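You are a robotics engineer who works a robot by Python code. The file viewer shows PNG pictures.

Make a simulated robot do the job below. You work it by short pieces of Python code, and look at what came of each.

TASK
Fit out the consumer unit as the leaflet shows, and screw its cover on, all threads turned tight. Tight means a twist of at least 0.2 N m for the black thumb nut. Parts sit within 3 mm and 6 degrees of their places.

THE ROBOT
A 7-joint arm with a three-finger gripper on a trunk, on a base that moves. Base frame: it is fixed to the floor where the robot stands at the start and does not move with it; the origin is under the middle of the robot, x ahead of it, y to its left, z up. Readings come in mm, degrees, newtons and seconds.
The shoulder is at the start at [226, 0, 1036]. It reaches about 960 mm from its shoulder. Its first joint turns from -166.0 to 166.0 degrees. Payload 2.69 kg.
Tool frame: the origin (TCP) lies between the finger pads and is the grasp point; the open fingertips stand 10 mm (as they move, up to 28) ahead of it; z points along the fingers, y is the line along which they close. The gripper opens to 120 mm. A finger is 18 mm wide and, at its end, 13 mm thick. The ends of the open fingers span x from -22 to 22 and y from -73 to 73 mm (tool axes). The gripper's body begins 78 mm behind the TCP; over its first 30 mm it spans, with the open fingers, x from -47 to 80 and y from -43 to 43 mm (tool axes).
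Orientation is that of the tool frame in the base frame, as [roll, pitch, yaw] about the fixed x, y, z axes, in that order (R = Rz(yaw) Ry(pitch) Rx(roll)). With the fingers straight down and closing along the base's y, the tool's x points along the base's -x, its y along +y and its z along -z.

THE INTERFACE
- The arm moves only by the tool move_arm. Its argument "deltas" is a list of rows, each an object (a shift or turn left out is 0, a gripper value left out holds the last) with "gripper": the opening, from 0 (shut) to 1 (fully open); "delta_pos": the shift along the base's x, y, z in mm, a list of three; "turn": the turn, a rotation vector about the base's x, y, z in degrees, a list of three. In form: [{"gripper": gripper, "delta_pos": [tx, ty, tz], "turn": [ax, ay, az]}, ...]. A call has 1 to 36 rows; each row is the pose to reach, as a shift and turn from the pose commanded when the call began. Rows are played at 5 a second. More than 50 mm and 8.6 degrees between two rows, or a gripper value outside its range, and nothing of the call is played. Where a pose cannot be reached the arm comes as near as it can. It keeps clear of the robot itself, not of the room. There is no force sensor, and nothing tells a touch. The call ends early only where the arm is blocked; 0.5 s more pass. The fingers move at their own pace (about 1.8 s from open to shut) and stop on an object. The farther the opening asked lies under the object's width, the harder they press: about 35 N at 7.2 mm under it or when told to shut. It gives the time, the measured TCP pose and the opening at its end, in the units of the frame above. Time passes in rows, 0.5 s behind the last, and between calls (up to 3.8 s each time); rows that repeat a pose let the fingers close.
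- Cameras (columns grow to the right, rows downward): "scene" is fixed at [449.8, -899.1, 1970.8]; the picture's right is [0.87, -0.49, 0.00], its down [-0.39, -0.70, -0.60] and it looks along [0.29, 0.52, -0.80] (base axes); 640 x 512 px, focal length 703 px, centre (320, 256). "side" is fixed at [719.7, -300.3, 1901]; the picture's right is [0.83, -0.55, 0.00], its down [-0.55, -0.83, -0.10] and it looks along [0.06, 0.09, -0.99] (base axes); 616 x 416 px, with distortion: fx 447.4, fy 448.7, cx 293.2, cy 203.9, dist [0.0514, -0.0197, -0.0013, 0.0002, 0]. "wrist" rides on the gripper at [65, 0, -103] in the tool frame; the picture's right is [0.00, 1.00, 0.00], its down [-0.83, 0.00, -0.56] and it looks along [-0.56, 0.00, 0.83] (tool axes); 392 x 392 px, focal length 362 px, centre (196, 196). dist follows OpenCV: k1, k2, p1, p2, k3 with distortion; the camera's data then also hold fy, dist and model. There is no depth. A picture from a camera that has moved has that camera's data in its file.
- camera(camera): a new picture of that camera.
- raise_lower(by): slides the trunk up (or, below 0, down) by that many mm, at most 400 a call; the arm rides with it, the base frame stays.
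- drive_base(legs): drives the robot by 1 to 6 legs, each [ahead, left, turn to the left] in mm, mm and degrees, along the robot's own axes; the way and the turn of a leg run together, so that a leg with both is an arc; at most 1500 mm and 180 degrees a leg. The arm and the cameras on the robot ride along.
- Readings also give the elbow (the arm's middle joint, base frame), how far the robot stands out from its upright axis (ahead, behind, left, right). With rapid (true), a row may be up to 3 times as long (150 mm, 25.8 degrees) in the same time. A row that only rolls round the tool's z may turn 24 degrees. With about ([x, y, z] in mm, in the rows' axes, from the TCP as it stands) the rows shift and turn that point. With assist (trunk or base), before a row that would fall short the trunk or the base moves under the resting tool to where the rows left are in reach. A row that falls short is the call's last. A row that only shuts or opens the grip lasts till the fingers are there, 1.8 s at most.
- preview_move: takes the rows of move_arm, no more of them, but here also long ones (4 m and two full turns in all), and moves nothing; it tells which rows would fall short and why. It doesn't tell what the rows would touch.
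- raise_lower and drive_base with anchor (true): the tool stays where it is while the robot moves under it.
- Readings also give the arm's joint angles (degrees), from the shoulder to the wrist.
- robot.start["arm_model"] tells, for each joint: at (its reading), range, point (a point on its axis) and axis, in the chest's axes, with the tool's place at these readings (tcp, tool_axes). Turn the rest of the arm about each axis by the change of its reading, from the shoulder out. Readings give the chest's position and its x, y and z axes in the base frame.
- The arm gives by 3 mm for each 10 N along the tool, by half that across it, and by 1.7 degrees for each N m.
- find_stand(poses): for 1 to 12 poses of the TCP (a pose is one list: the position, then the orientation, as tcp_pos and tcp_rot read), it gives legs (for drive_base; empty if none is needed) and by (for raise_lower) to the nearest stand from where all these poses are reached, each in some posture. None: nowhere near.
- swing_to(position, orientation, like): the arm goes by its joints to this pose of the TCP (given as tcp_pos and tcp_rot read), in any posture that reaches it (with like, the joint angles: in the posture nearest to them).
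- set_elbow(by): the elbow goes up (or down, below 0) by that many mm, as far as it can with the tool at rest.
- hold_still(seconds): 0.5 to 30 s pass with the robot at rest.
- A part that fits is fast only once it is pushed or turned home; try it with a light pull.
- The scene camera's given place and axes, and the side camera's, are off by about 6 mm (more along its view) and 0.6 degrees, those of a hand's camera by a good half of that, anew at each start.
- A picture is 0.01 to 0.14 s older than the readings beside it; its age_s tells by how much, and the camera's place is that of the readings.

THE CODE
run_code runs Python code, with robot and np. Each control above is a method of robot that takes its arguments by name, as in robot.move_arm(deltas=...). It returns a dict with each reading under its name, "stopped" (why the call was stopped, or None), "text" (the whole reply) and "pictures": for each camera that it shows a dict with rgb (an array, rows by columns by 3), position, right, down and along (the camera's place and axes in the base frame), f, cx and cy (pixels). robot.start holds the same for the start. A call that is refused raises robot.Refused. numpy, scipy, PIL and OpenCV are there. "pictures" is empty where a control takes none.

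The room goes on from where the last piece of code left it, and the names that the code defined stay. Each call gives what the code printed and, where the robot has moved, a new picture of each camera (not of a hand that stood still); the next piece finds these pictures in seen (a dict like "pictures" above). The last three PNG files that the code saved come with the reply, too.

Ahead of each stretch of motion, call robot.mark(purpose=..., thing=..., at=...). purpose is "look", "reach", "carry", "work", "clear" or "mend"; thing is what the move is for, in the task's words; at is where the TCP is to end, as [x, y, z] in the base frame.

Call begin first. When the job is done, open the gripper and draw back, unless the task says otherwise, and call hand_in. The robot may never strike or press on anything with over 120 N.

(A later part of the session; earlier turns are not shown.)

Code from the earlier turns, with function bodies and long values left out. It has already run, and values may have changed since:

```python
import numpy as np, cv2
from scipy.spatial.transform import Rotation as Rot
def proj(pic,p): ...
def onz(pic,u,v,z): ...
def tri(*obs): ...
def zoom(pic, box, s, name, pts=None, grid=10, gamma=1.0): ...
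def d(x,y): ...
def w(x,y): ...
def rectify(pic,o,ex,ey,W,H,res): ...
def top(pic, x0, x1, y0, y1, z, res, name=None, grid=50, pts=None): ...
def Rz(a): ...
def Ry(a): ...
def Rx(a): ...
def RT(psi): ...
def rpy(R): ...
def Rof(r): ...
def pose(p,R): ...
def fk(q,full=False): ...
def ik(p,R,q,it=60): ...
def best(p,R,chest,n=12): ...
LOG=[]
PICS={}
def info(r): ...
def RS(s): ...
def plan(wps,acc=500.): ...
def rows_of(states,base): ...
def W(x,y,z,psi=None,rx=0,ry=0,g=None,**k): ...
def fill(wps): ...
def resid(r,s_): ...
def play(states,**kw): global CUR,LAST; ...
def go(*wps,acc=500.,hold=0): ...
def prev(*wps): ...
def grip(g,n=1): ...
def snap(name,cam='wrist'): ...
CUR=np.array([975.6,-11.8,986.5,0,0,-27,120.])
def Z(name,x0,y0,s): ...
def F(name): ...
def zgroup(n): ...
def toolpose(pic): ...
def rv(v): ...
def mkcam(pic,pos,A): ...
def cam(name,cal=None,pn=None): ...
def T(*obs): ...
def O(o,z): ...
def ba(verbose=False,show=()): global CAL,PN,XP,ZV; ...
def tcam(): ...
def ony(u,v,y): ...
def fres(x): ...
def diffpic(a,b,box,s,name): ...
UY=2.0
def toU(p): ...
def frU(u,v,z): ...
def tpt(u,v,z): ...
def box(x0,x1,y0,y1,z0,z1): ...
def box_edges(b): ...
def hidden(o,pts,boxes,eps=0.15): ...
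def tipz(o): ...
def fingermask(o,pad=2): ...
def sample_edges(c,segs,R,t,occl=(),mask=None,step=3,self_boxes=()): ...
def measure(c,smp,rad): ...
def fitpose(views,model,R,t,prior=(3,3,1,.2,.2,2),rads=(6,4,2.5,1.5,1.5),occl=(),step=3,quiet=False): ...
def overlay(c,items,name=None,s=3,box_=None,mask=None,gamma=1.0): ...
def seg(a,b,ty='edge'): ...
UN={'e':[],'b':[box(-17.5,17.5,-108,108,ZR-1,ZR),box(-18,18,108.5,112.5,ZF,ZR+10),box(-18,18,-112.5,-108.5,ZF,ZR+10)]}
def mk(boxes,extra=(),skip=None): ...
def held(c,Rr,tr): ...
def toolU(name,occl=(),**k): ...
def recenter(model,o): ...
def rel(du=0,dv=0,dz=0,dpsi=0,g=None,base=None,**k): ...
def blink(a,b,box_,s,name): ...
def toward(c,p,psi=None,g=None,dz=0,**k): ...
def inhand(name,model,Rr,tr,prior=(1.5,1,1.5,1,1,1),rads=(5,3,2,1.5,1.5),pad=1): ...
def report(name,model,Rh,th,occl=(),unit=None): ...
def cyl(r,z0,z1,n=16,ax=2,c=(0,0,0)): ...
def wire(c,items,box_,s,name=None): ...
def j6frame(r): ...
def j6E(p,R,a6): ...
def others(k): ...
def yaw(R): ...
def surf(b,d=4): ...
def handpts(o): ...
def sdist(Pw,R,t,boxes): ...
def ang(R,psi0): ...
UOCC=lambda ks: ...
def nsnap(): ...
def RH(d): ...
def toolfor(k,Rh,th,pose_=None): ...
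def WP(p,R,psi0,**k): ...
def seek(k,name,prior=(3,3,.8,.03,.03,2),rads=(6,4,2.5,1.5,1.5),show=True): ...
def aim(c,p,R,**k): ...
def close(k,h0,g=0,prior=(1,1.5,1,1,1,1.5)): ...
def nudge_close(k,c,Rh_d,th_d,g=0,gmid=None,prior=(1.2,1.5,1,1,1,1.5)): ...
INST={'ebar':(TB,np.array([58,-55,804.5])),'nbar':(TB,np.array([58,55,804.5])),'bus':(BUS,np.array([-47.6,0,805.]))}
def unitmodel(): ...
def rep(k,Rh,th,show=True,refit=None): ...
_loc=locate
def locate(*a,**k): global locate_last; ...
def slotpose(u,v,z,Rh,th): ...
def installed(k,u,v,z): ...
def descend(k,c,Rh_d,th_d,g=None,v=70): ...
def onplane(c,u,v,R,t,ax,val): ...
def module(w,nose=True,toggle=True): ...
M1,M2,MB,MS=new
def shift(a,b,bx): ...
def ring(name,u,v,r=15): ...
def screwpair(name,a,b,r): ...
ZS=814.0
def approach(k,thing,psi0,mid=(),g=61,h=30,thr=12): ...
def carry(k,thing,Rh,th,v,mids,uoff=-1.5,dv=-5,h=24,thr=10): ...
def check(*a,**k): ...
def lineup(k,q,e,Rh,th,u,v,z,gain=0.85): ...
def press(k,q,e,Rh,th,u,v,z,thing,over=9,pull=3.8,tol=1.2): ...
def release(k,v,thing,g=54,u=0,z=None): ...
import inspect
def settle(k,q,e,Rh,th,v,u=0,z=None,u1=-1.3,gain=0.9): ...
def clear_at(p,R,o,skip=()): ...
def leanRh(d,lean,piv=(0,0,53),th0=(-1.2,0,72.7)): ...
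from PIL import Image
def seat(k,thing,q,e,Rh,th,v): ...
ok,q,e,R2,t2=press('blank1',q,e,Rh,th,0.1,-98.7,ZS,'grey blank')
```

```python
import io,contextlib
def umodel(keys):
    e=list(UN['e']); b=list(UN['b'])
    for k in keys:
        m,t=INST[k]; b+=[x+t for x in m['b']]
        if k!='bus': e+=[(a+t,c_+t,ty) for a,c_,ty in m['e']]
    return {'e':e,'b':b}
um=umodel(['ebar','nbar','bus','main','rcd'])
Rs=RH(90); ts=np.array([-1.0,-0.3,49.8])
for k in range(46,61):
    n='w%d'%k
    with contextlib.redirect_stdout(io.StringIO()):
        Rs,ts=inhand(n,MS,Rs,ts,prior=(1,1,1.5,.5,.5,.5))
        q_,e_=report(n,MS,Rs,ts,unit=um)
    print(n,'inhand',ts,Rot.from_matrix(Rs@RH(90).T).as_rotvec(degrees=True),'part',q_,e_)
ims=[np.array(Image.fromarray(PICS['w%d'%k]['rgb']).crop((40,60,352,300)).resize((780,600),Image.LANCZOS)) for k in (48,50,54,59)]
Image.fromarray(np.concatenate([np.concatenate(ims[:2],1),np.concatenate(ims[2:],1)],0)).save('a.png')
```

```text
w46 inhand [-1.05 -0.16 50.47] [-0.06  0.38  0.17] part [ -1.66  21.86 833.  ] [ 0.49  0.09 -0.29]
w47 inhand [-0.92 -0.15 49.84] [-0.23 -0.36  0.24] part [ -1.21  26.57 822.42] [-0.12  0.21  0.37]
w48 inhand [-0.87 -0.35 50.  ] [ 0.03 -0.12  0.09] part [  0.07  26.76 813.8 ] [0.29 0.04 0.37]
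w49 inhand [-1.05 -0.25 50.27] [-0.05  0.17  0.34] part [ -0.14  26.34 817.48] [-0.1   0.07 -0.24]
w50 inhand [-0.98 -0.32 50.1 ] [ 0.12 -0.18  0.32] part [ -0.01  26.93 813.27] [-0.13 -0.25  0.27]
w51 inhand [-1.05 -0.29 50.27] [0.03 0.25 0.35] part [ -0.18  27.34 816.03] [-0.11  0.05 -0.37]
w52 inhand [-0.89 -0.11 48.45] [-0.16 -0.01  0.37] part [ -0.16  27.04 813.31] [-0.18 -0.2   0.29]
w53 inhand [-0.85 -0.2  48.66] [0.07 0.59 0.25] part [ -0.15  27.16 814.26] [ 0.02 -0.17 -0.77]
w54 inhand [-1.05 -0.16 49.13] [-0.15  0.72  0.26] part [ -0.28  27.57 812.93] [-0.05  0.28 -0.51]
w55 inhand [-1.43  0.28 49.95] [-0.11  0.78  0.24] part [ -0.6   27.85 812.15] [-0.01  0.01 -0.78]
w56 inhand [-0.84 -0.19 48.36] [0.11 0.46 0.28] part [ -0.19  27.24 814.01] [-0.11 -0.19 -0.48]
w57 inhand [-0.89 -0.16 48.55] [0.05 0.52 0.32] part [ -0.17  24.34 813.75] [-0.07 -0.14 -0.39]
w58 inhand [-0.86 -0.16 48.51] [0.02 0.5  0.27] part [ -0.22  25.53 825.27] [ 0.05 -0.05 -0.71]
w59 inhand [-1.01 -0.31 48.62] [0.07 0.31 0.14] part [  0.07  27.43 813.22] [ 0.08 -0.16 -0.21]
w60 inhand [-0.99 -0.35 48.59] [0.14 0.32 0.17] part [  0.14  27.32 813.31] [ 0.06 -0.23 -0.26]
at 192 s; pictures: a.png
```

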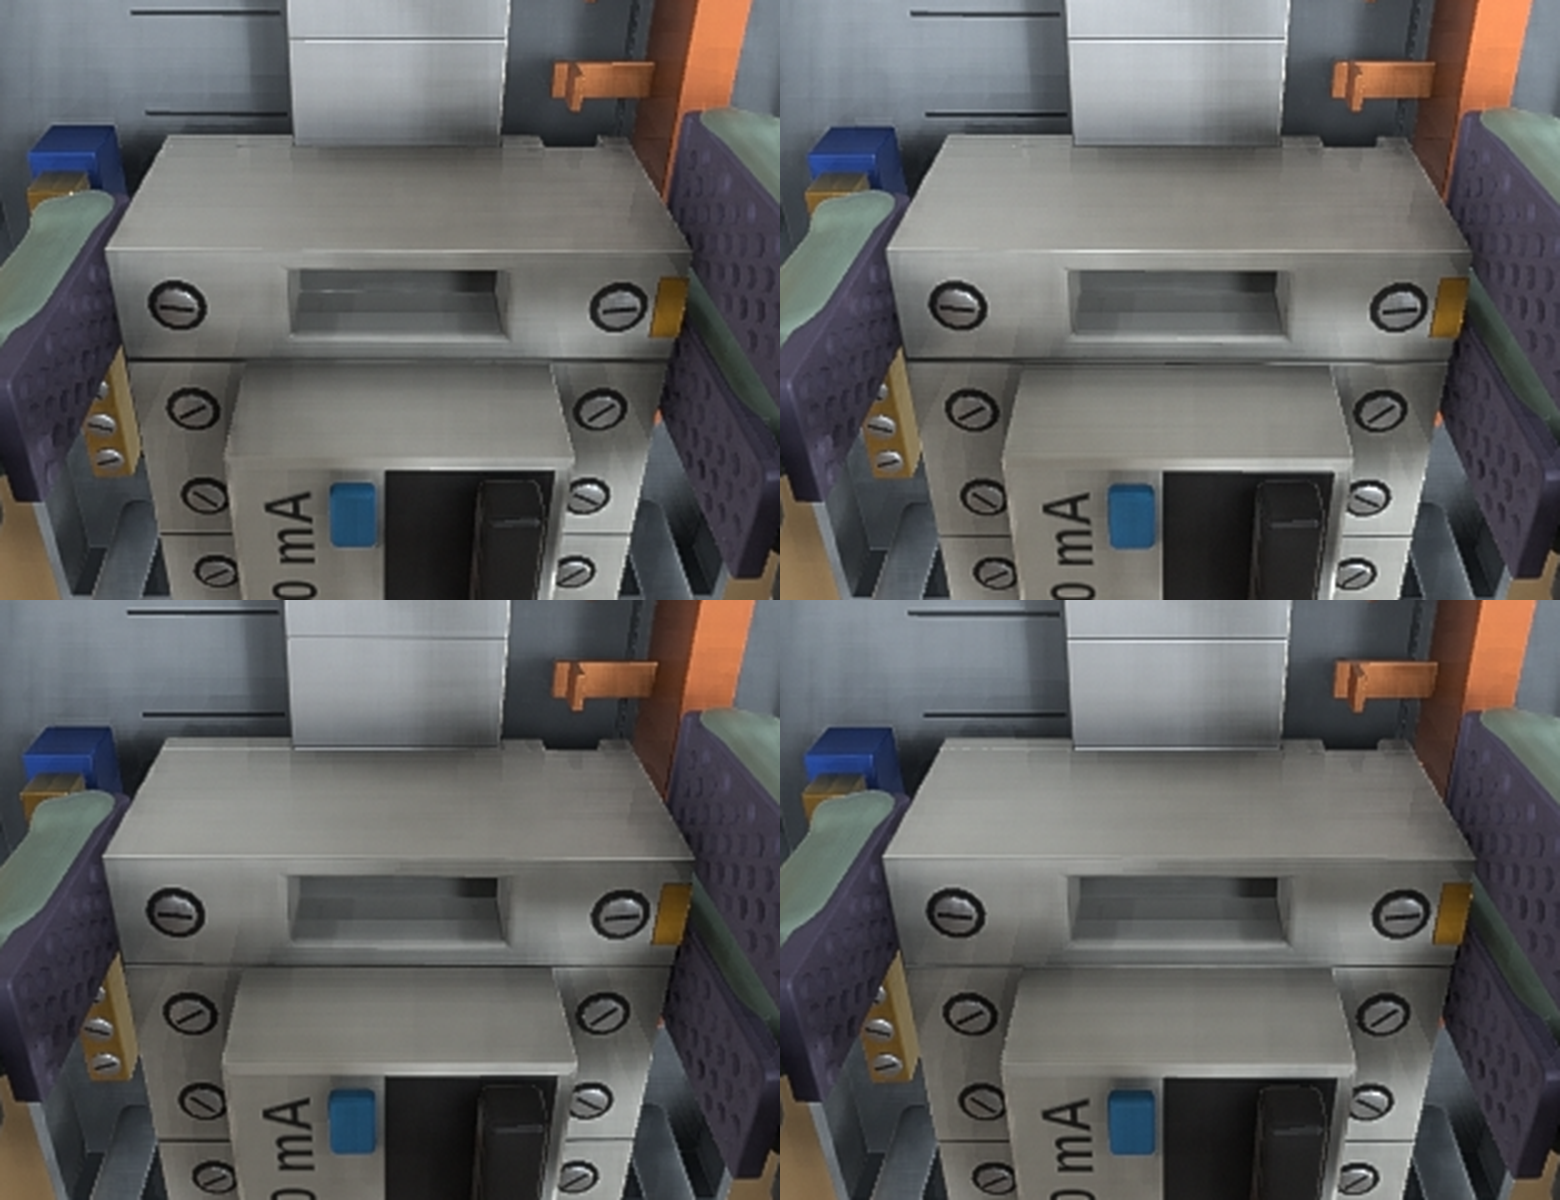

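```python
robot.mark(purpose='mend',thing='grey blank',at=list(slotpose(0,-99,ZS,R2,t2)[0]))
go(rel(-0.2,-0.8,-2,0,v=15,b=1.5),rel(-0.2,-0.8,877.5-CUR[2],0,v=20))
q,e,R2,t2=rep('blank1',R2,t2,refit=(.5,.5,.9,.3,.3,.3))
```

```text
t 193.3 cmd [ 732.55 -161.33  877.5    91.69    0.      0.      0.  ] dp [-1.65  1.73  9.1 ] dr [-0.1  -0.1   0.11] open 44.8 q [-103.1, 104.4, 70.0, 132.3, 65.8, 94.4, 55.4]
fit dx [ 0.01  0.02 -0.15  0.04 -0.06 -0.05] sd [0.14 0.17 0.42 0.25 0.16 0.14] n 104 inl 98 med 0.12
in hand [-0.23 -0.69 73.26] [ 0.04 -0.06 -0.05]
fit dx [-0.12  0.01  1.57 -0.25  0.24  0.11] sd [0.08 0.04 0.06 0.03 0.05 0.03] n 813 inl 653 med 0.35
tool in unit [ -0.56 -98.25 884.86] psi,ry,rx [89.93 -0.17 -0.37] | reading [ -0.69 -98.25 886.42]
PART in unit [  0.6  -97.81 811.6 ] yaw,ry,rx [-0.1  -0.42 -0.05]
at 193 s; pictures: scene, wrist, side, a.png
```

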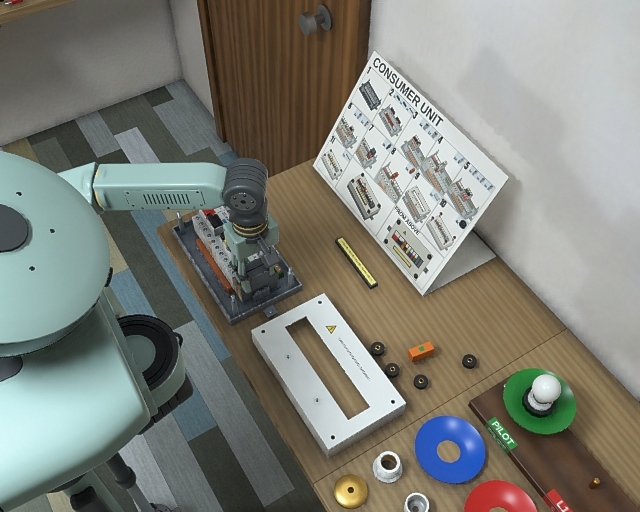

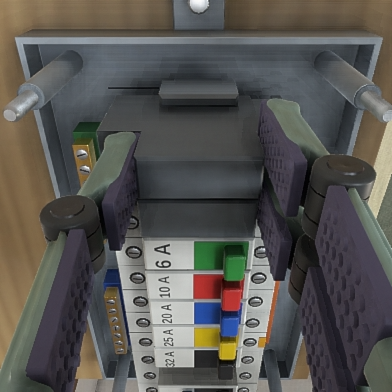

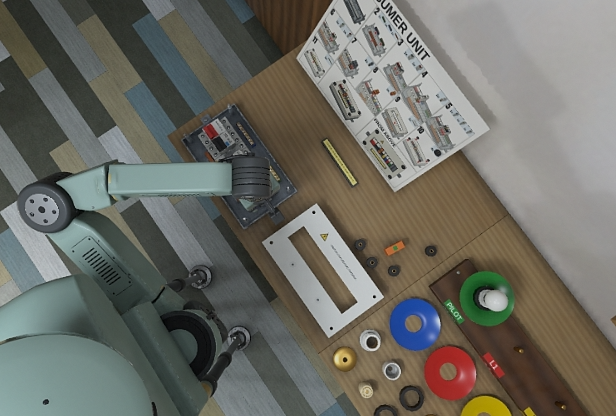

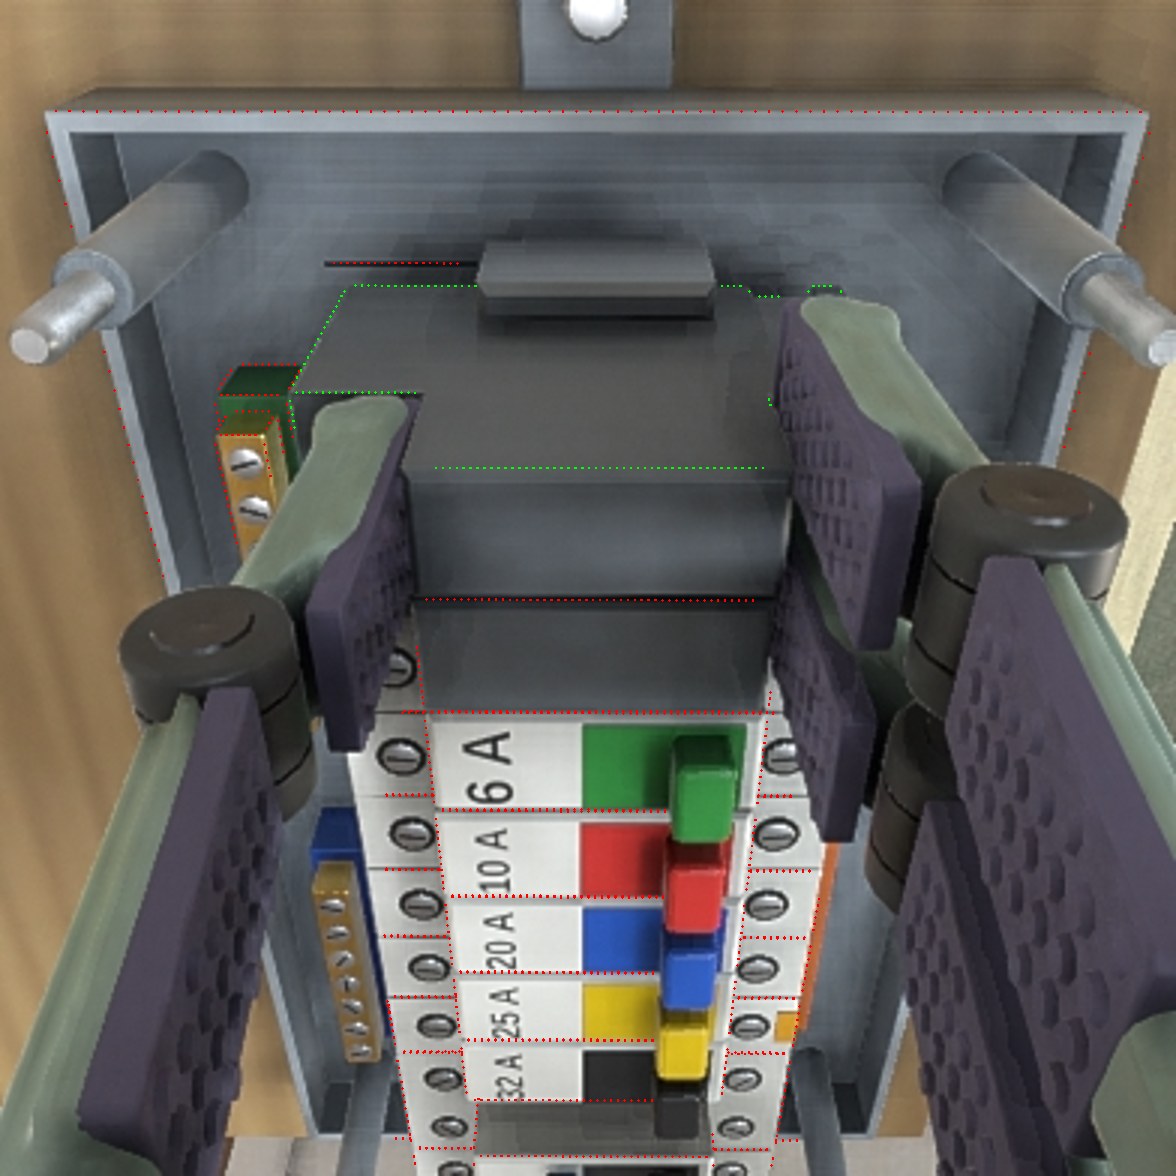

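```python
q1=q
go(rel(0,0,890.3-CUR[2],v=20))
q,e,R2,t2=rep('blank1',R2,t2); print('rise %.2f'%(q[2]-q1[2]))
```

```text
t 194.2 cmd [ 732.55 -161.33  890.3    91.69    0.      0.      0.  ] dp [-1.55  1.73 -3.6 ] dr [-0.    0.    0.11] open 44.8 q [-103.2, 104.5, 69.7, 132.4, 65.5, 94.6, 55.3]
fit dx [-0.37  0.01  1.68 -0.24  0.19  0.05] sd [0.08 0.04 0.06 0.03 0.05 0.03] n 804 inl 644 med 0.35
tool in unit [ -0.21 -98.29 884.82] psi,ry,rx [89.98 -0.23 -0.22] | reading [ -0.59 -98.27 886.5 ]
PART in unit [  0.76 -97.77 811.56] yaw,ry,rx [-0.05 -0.27  0.01]
rise -0.04
at 194 s; pictures: scene, wrist, side, a.png
```

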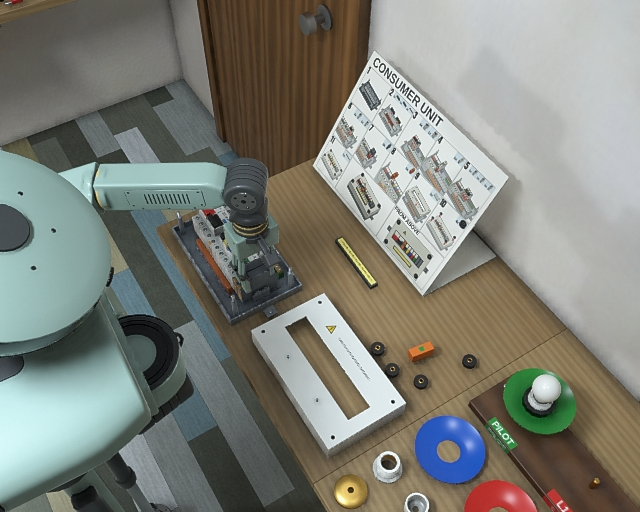

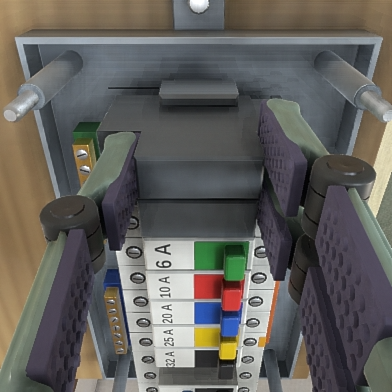

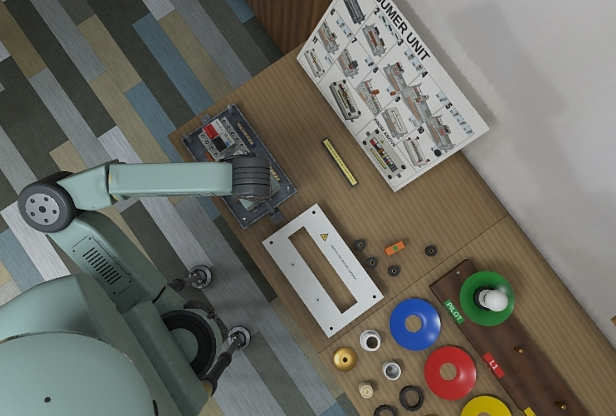

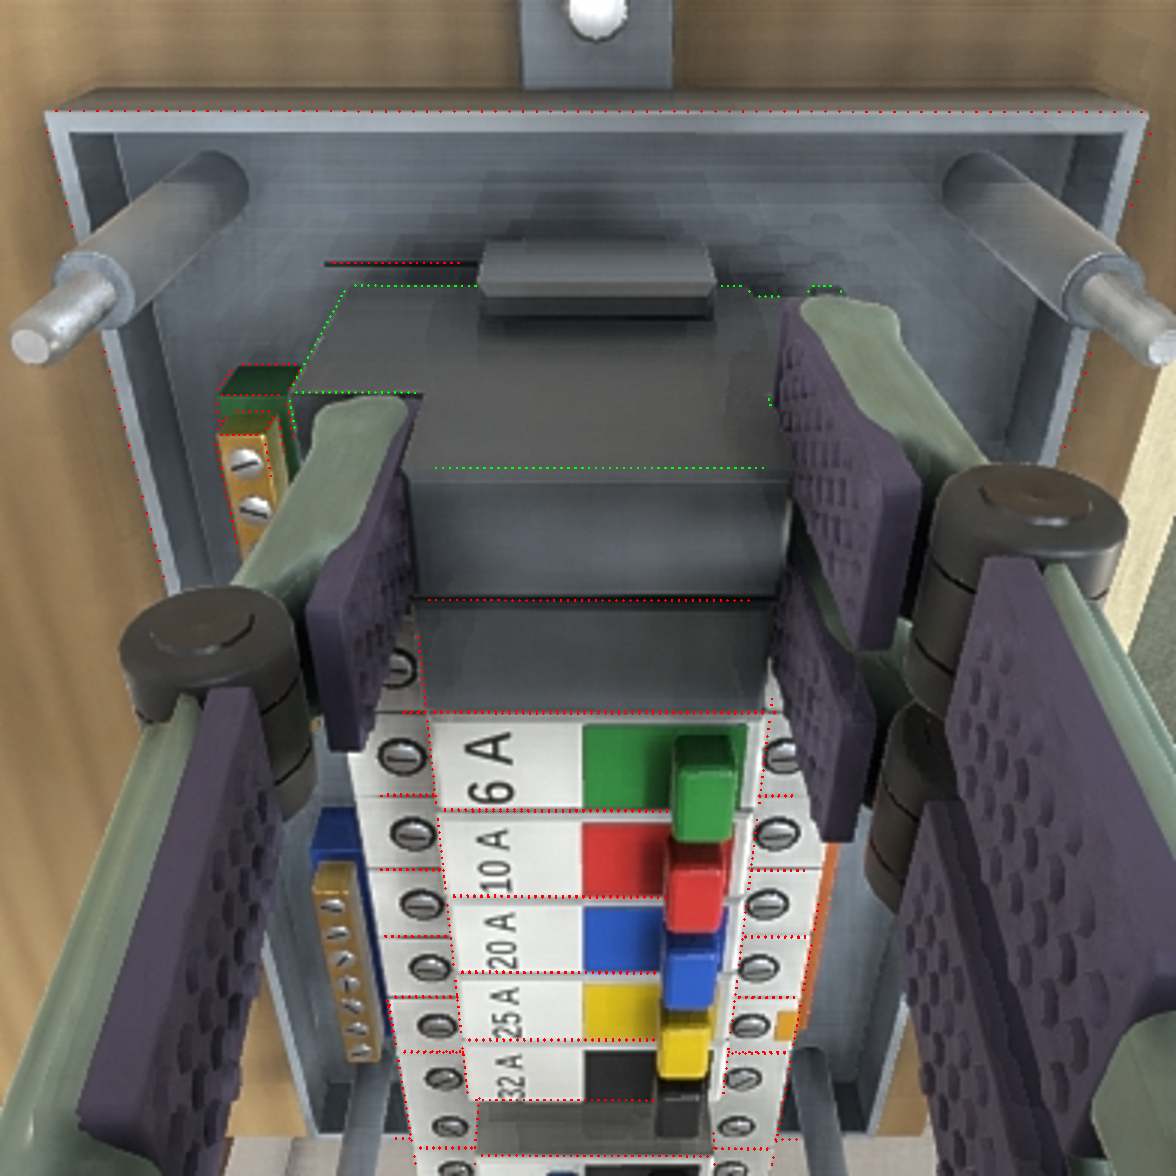

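```python
go(rel(0,0,891.9-CUR[2],v=10))
q,e,R2,t2=rep('blank1',R2,t2); print('rise %.2f'%(q[2]-q1[2]))
```

```text
t 194.9 cmd [ 732.55 -161.33  891.9    91.69    0.      0.      0.  ] dp [-1.55  1.73 -5.2 ] dr [-0.    0.    0.11] open 44.8 q [-103.5, 105.2, 69.7, 132.4, 65.1, 94.0, 55.6]
fit dx [-0.35 -0.04  1.63 -0.18  0.19  0.07] sd [0.08 0.04 0.06 0.03 0.05 0.03] n 804 inl 642 med 0.35
tool in unit [ -0.22 -98.23 884.87] psi,ry,rx [89.97 -0.17 -0.21] | reading [ -0.58 -98.27 886.5 ]
PART in unit [  0.74 -97.79 811.61] yaw,ry,rx [-0.07 -0.26 -0.05]
rise 0.01
at 195 s; pictures: scene, wrist, side, a.png
```

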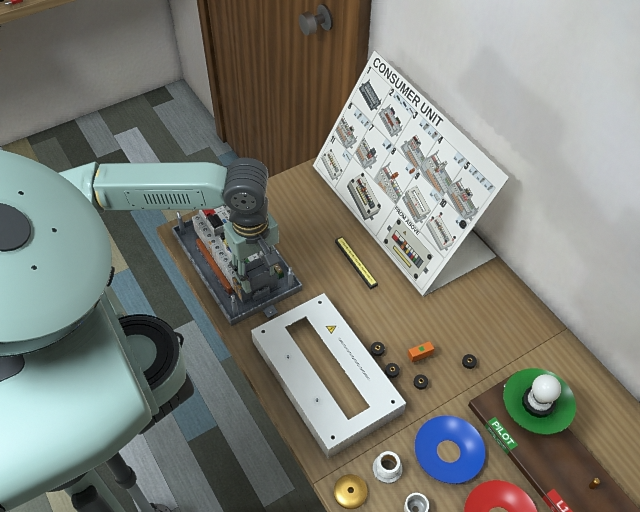

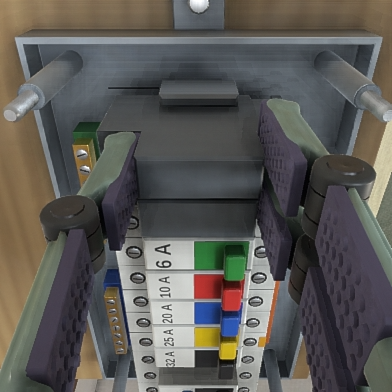

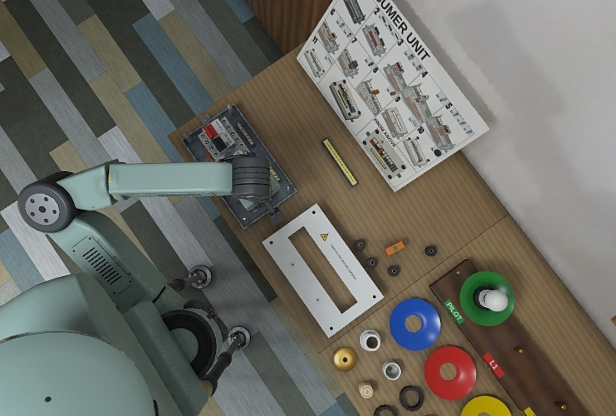

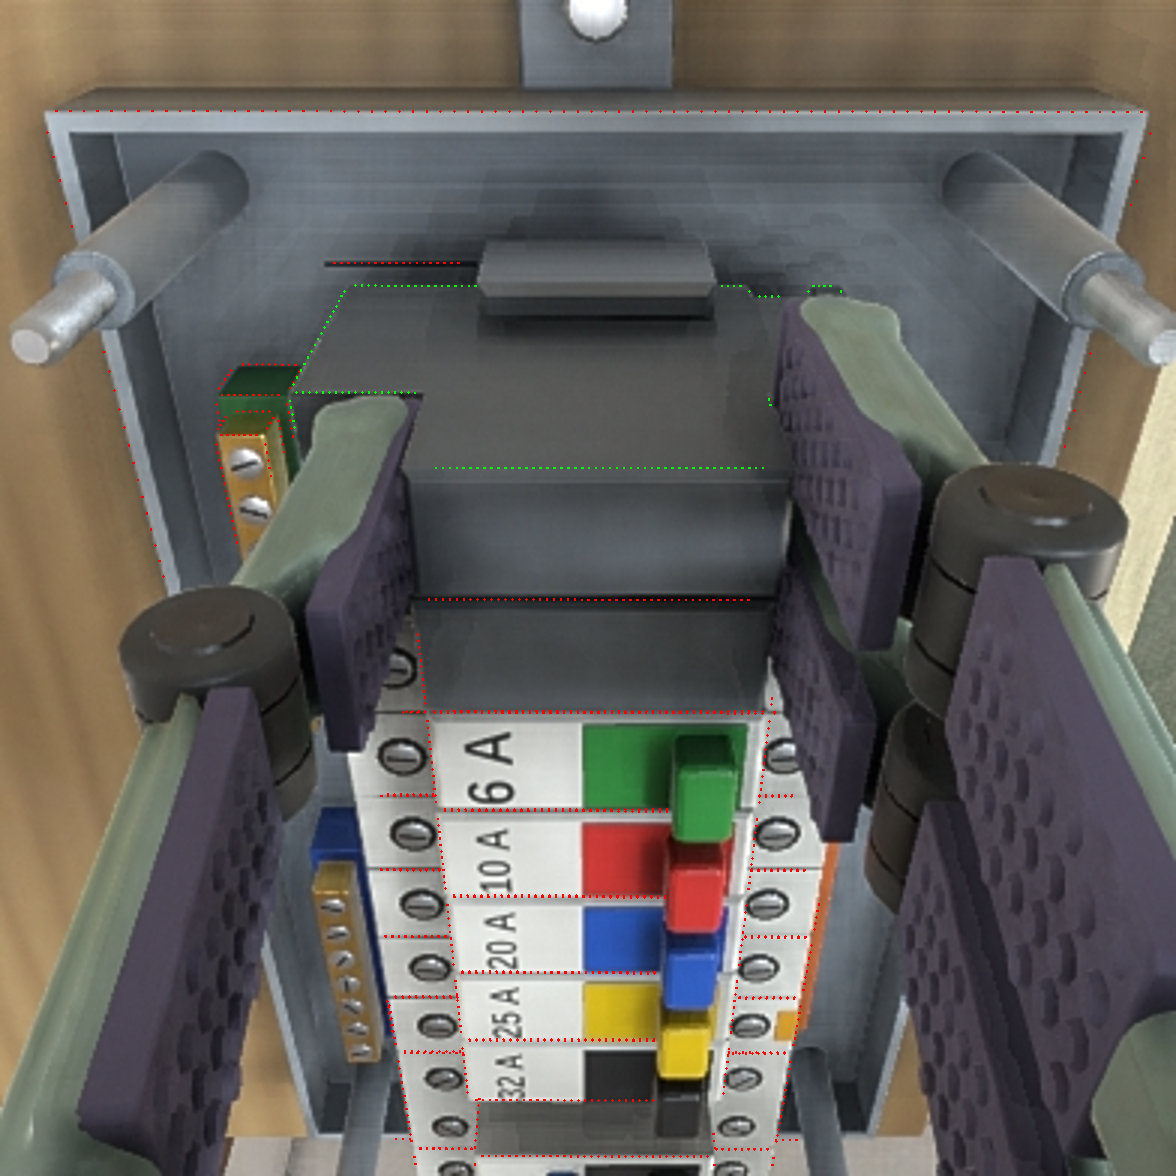

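```python
ims=[np.array(Image.fromarray(PICS['w%d'%k]['rgb']).crop((90,150,300,392)).resize((420,484),Image.LANCZOS)) for k in (48,49,50,51,53,57,58,60)]
Image.fromarray(np.concatenate([np.concatenate(ims[:4],1),np.concatenate(ims[4:],1)],0)).save('a.png')
um0=umodel(['ebar','nbar','bus','main'])
for k in (46,47,48,49,50,51,52,53,54,57,58,59,60):
    n='w%d'%k; c=cam(n)
    with contextlib.redirect_stdout(io.StringIO()):
        occ=[(*held(c,Rs,ts),MS['b'])]
        m,t=INST['rcd']
        R_,t_=_loc(n,occ+[(Rz(UY),frU(*t),m['b'])],model=um0)
        Rr,tr=fitpose([(c,fingermask(PICS[n]['open']))],m,R_,R_@t+t_,prior=(.3,.1,3,.3,.3,.1),rads=(6,4,2,1.5),occl=occ)
    print(n,'rcd in unit',R_.T@(tr-t_),Rot.from_matrix(R_.T@Rr).as_rotvec(degrees=True))
```

```text
w46 rcd in unit [  0.05  53.96 814.19] [-0.22  0.04  0.01]
w47 rcd in unit [ -0.    54.04 814.27] [0.09 0.11 0.01]
w48 rcd in unit [  0.19  54.01 814.16] [-0.03 -0.05  0.06]
w49 rcd in unit [  0.22  54.05 814.36] [ 0.15 -0.05  0.04]
w50 rcd in unit [  0.07  54.05 814.24] [0.1  0.06 0.  ]
w51 rcd in unit [  0.17  54.03 814.25] [-0.   -0.02  0.06]
w52 rcd in unit [  0.13  54.06 814.13] [-0.03 -0.01  0.1 ]
w53 rcd in unit [ -0.01  54.05 814.22] [ 0.01  0.16 -0.03]
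w54 rcd in unit [  0.14  54.02 814.15] [ 0.05 -0.02  0.05]
w57 rcd in unit [  0.25  54.12 814.29] [ 0.17 -0.12  0.06]
w58 rcd in unit [ -0.07  54.04 814.31] [-0.05  0.23 -0.05]
w59 rcd in unit [ -0.05  54.07 814.08] [ 0.16  0.23 -0.04]
w60 rcd in unit [ -0.07  54.08 814.16] [ 0.18  0.24 -0.01]
at 195 s; pictures: a.png
```

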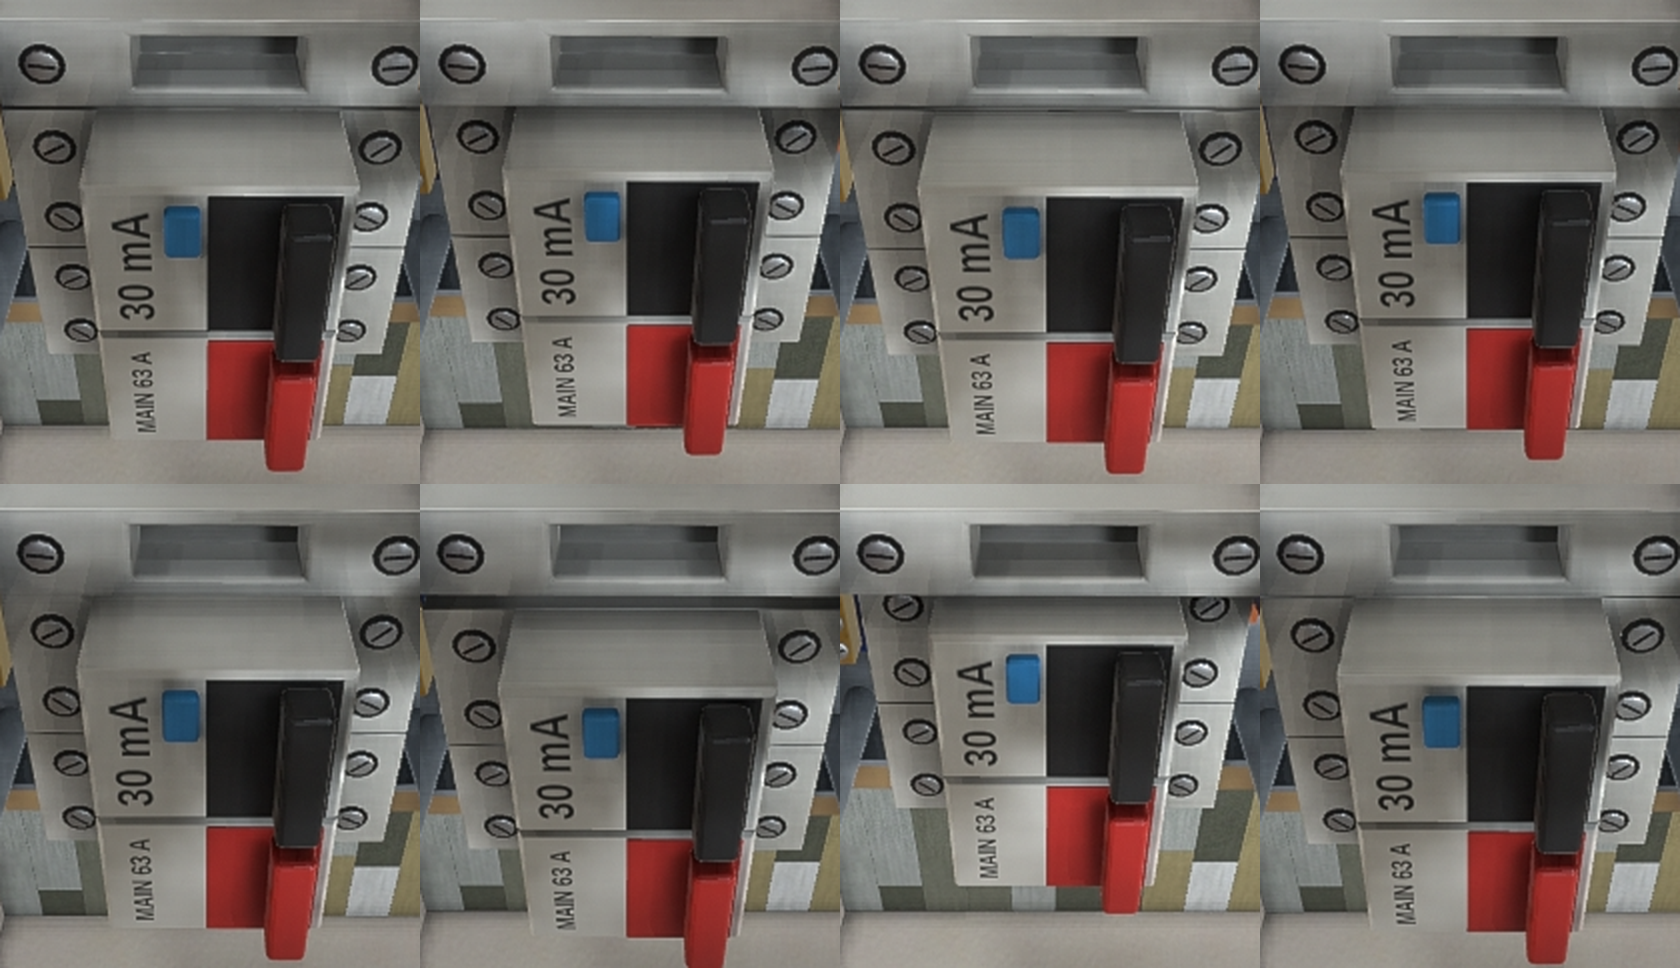

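```python
from scipy.ndimage import map_coordinates, gaussian_filter1d
def rect(n,z,ur,vr,res=0.1,keys=None):
    c=cam(n)
    with contextlib.redirect_stdout(io.StringIO()):
        R_,t_=_loc(n,[(Rz(UY),frU(0,-99,ZS+d),MB['b']) for d in (0,10)],model=umodel(keys or ['ebar','nbar','bus','main','rcd','spd','black','yellow','blue','red','green']))
    us=np.arange(ur[0],ur[1],-res); vs=np.arange(vr[0],vr[1],res)
    U_,V_=np.meshgrid(us,vs); P=np.c_[U_.ravel(),V_.ravel(),np.full(U_.size,z)]@R_.T+t_
    px=proj(c,P); im=PICS[n]['rgb'].astype(float)
    out=np.stack([map_coordinates(im[...,k],[px[:,1],px[:,0]],order=3).reshape(U_.shape) for k in range(3)],-1)
    return out,us,vs
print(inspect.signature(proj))
outs=[]
for k in (108,109,111,113):
    o,us,vs=rect('w%d'%k,ZS+63.4,(28,-28),(-110,-35),res=0.125); outs.append(np.clip(255*(np.clip(o,0,255)/255)**0.6,0,255).astype(np.uint8))
Image.fromarray(np.concatenate(outs,1)).save('a.png')
```

```text
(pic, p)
at 195 s; pictures: a.png
```

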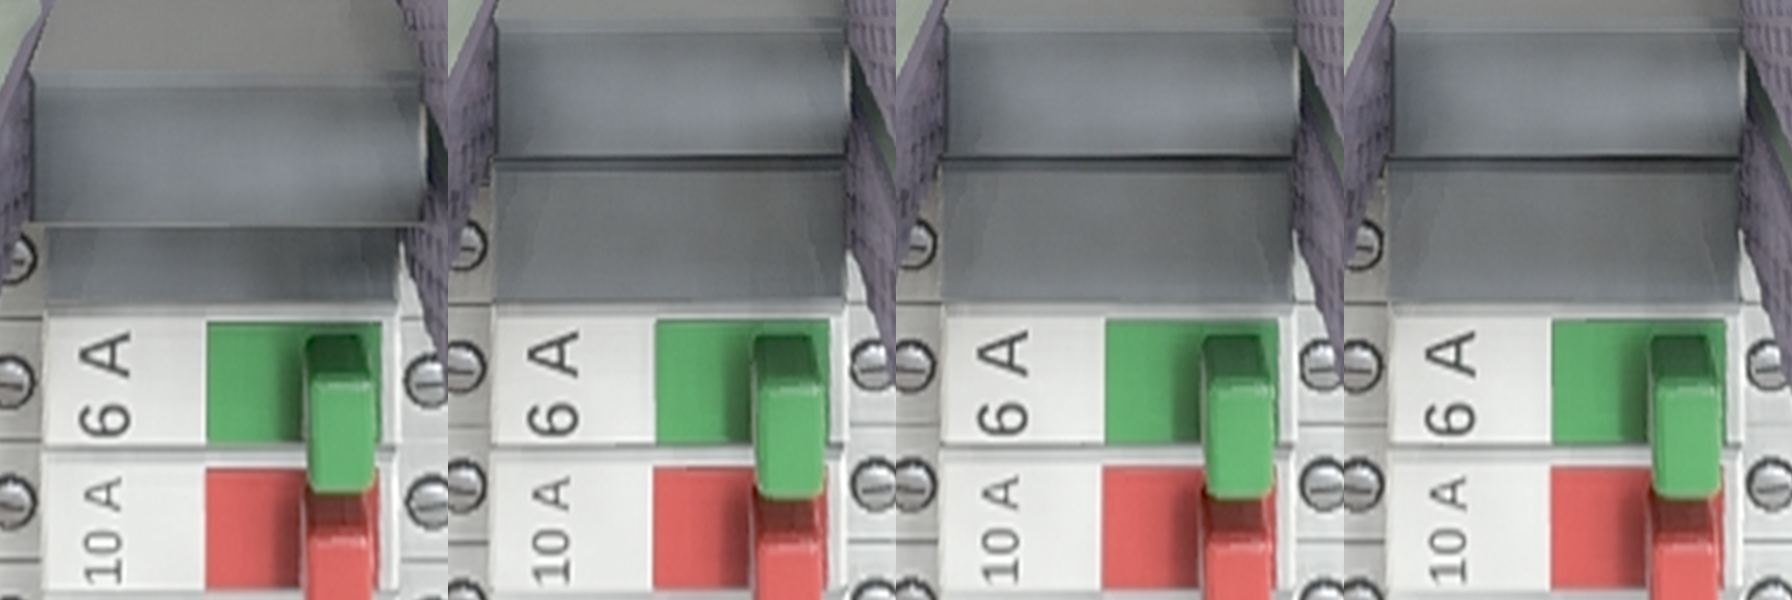

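```python
def edgepos(prof,xs,lo,hi,sign):
    g=gaussian_filter1d(prof,2.0,order=1)*sign; m=(xs>=lo)&(xs<=hi); i=np.where(m)[0][np.argmax(g[m])]
    a,b,c_=g[i-1],g[i],g[i+1]; return xs[i]+(xs[1]-xs[0])*0.5*(a-c_)/(a-2*b+c_)
for k in (106,107,108,109,111,112,113):
    o,us,vs=rect('w%d'%k,ZS+63.4,(28,-28),(-110,-35),res=0.1); L=o.mean(-1)
    sel=lambda a,b:(vs>=a)&(vs<=b)
    near=edgepos(L[sel(-76.5,-73.5)].mean(0),us,-24,-20.5,+1)
    far=edgepos(L[sel(-78,-73.5)].mean(0),us,20.5,24,-1)
    ref=edgepos(o[sel(-68,-57)][...,0].mean(0),us,-1,4,-1)
    su=lambda a,b:(us>=a)&(us<=b)
    vb=[edgepos(L[:,su(a,b)].mean(1),vs,-73.5,-71,+1) for a,b in ((8,19),(-19,-8))]
    vr=edgepos(o[:,su(-8,0)][...,0].mean(1),vs,-70.8,-68.5,-1)
    print(k,'near %.2f far %.2f ref %.2f | rel near %.2f far %.2f | v edge %.2f %.2f ref %.2f'%(near,far,ref,near-ref,far-ref,vb[0],vb[1],vr))
```

```text
106 near -21.96 far 22.26 ref 2.39 | rel near -24.35 far 19.87 | v edge -71.93 -71.97 ref -70.11
107 near -21.35 far 22.28 ref 2.21 | rel near -23.56 far 20.06 | v edge -71.66 -72.00 ref -69.78
108 near -21.83 far 22.49 ref 2.32 | rel near -24.15 far 20.17 | v edge -71.67 -71.99 ref -69.92
109 near -21.91 far 22.37 ref 2.24 | rel near -24.15 far 20.13 | v edge -71.92 -70.93 ref -70.22
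111 near -21.68 far 22.23 ref 2.00 | rel near -23.68 far 20.23 | v edge -72.04 -72.00 ref -70.24
112 near -21.43 far 22.57 ref 2.23 | rel near -23.66 far 20.34 | v edge -71.98 -72.01 ref -70.25
113 near -21.47 far 22.48 ref 2.18 | rel near -23.65 far 20.30 | v edge -71.99 -72.00 ref -70.27
at 195 s; pictures: none, as the robot has not moved
```

```python
installed('blank1',0,-99,ZS)
robot.mark(purpose='clear',thing='grey blank',at=[CUR[0],CUR[1],CUR[2]+25])
go(rel(0,0,-3.3,g=54,v=12),hold=1)
n=nsnap()
def b2meas(n):
    o,us,vs=rect(n,ZS+63.4,(28,-28),(-110,-35),res=0.1); L=o.mean(-1)
    sel=lambda a,b:(vs>=a)&(vs<=b)
    near=edgepos(L[sel(-76.5,-73.5)].mean(0),us,-24,-20.5,+1); far=edgepos(L[sel(-78,-73.5)].mean(0),us,20.5,24,-1)
    ref=edgepos(o[sel(-68,-57)][...,0].mean(0),us,-1,4,-1)
    print(n,'rel near %.2f far %.2f'%(near-ref,far-ref)); return np.clip(255*(np.clip(o,0,255)/255)**0.6,0,255).astype(np.uint8)
Image.fromarray(np.concatenate([b2meas('w109'),b2meas('w113'),b2meas(n)],1)).save('a.png')
```

```text
t 195.5 cmd [ 732.55 -161.33  888.6    91.69    0.      0.     54.  ] dp [-1.15  1.53 -1.5 ] dr [-0.    0.    0.11] open 54.1 q [-103.4, 105.3, 69.8, 132.3, 65.1, 94.0, 55.6]
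w109 rel near -24.15 far 20.13
w113 rel near -23.65 far 20.30
w114 rel near -24.01 far 20.46
at 196 s; pictures: scene, wrist, side, a.png
```

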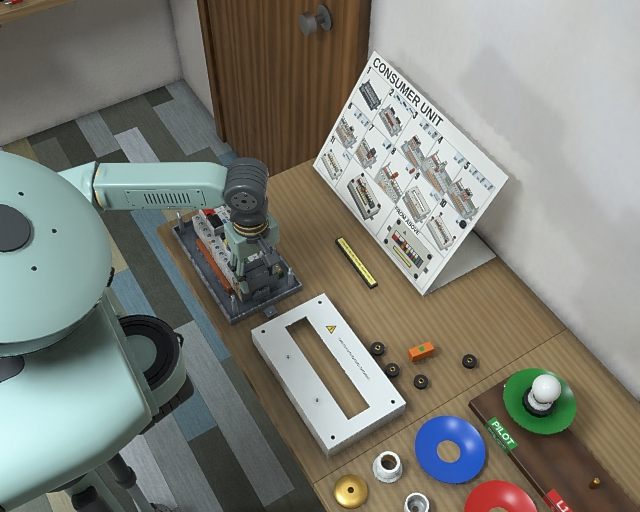

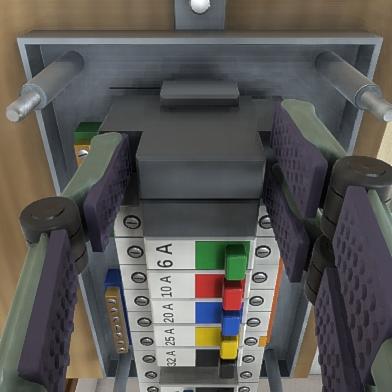

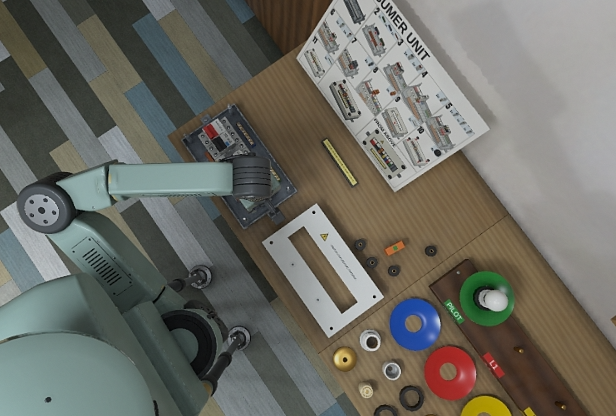

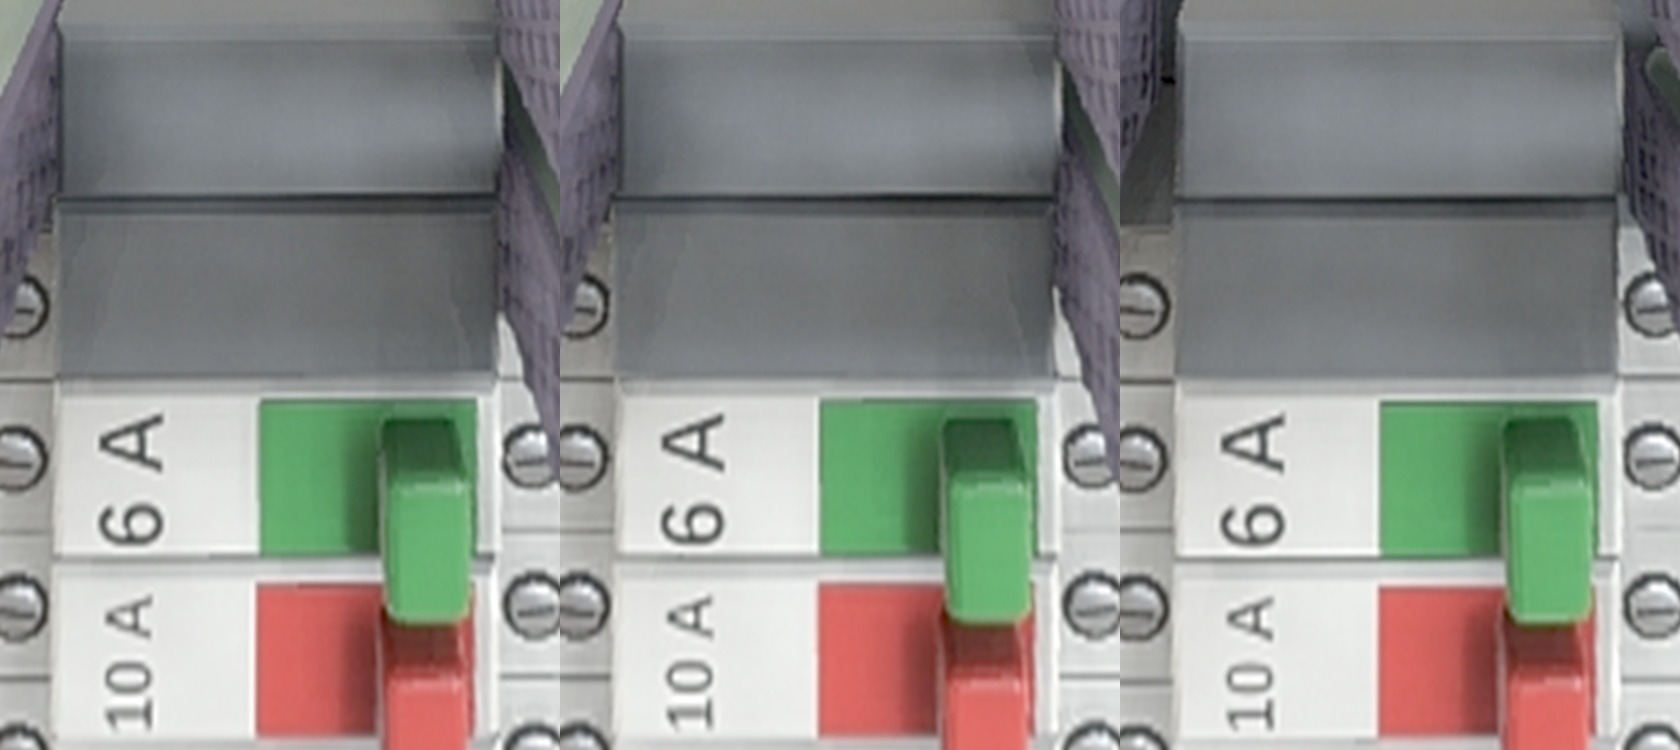

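```python
robot.mark(purpose='mend',thing='grey blank',at=list(frU(-16,-81,904)))
def tu(show=True):
    n=nsnap(); um=unitmodel(); pu,Ru=toolU(n,model=um)
    if show:
        R,t=locate_last; overlay(cam(n),[(um,R,t)],'a.png',s=3,mask=fingermask(PICS[n]['open'],0))
    return pu,Ru,n
pu,Ru,n=tu(False)
wps=[rel(0,0,24,g=54,b=6,v=70), rel(-16-pu[0],-81-(-98.9),24,g=24,v=60)]
check(*wps,skip=('table',),thr=12,need=2); go(*wps,hold=1)
pu,Ru,n=tu()
```

```text
fit dx [ 0.15 -0.05  0.66 -0.03  0.26  0.11] sd [0.05 0.04 0.05 0.03 0.04 0.02] n 1093 inl 882 med 0.36
tool in unit [  0.06 -98.58 885.84] psi,ry,rx [89.91 -0.02 -0.3 ] | reading [  0.2  -98.64 886.5 ]
clearance {'green': (5.9, [724.0, -153.0, 912.0]), 'red': (11.3, [716.0, -144.0, 913.0]), 'blank1': (3.2, [733.0, -161.0, 889.0]), 'blank2': (3.2, [732.0, -161.0, 904.0])}
t 196.7 cmd [ 715.88 -144.01  912.6    91.69    0.      0.     24.  ] dp [-1.68 -0.09 -1.8 ] dr [-0.09 -0.2   0.21] open 23.7 q [-107.3, 105.0, 65.5, 131.2, 62.6, 97.3, 59.2]
fit dx [ 0.07 -0.04  1.06 -0.05  0.16  0.09] sd [0.05 0.04 0.08 0.03 0.04 0.03] n 878 inl 716 med 0.37
tool in unit [-16.76 -82.22 909.86] psi,ry,rx [89.87 -0.   -0.39] | reading [-16.69 -82.26 910.91]
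at 197 s; pictures: scene, wrist, side, a.png
```

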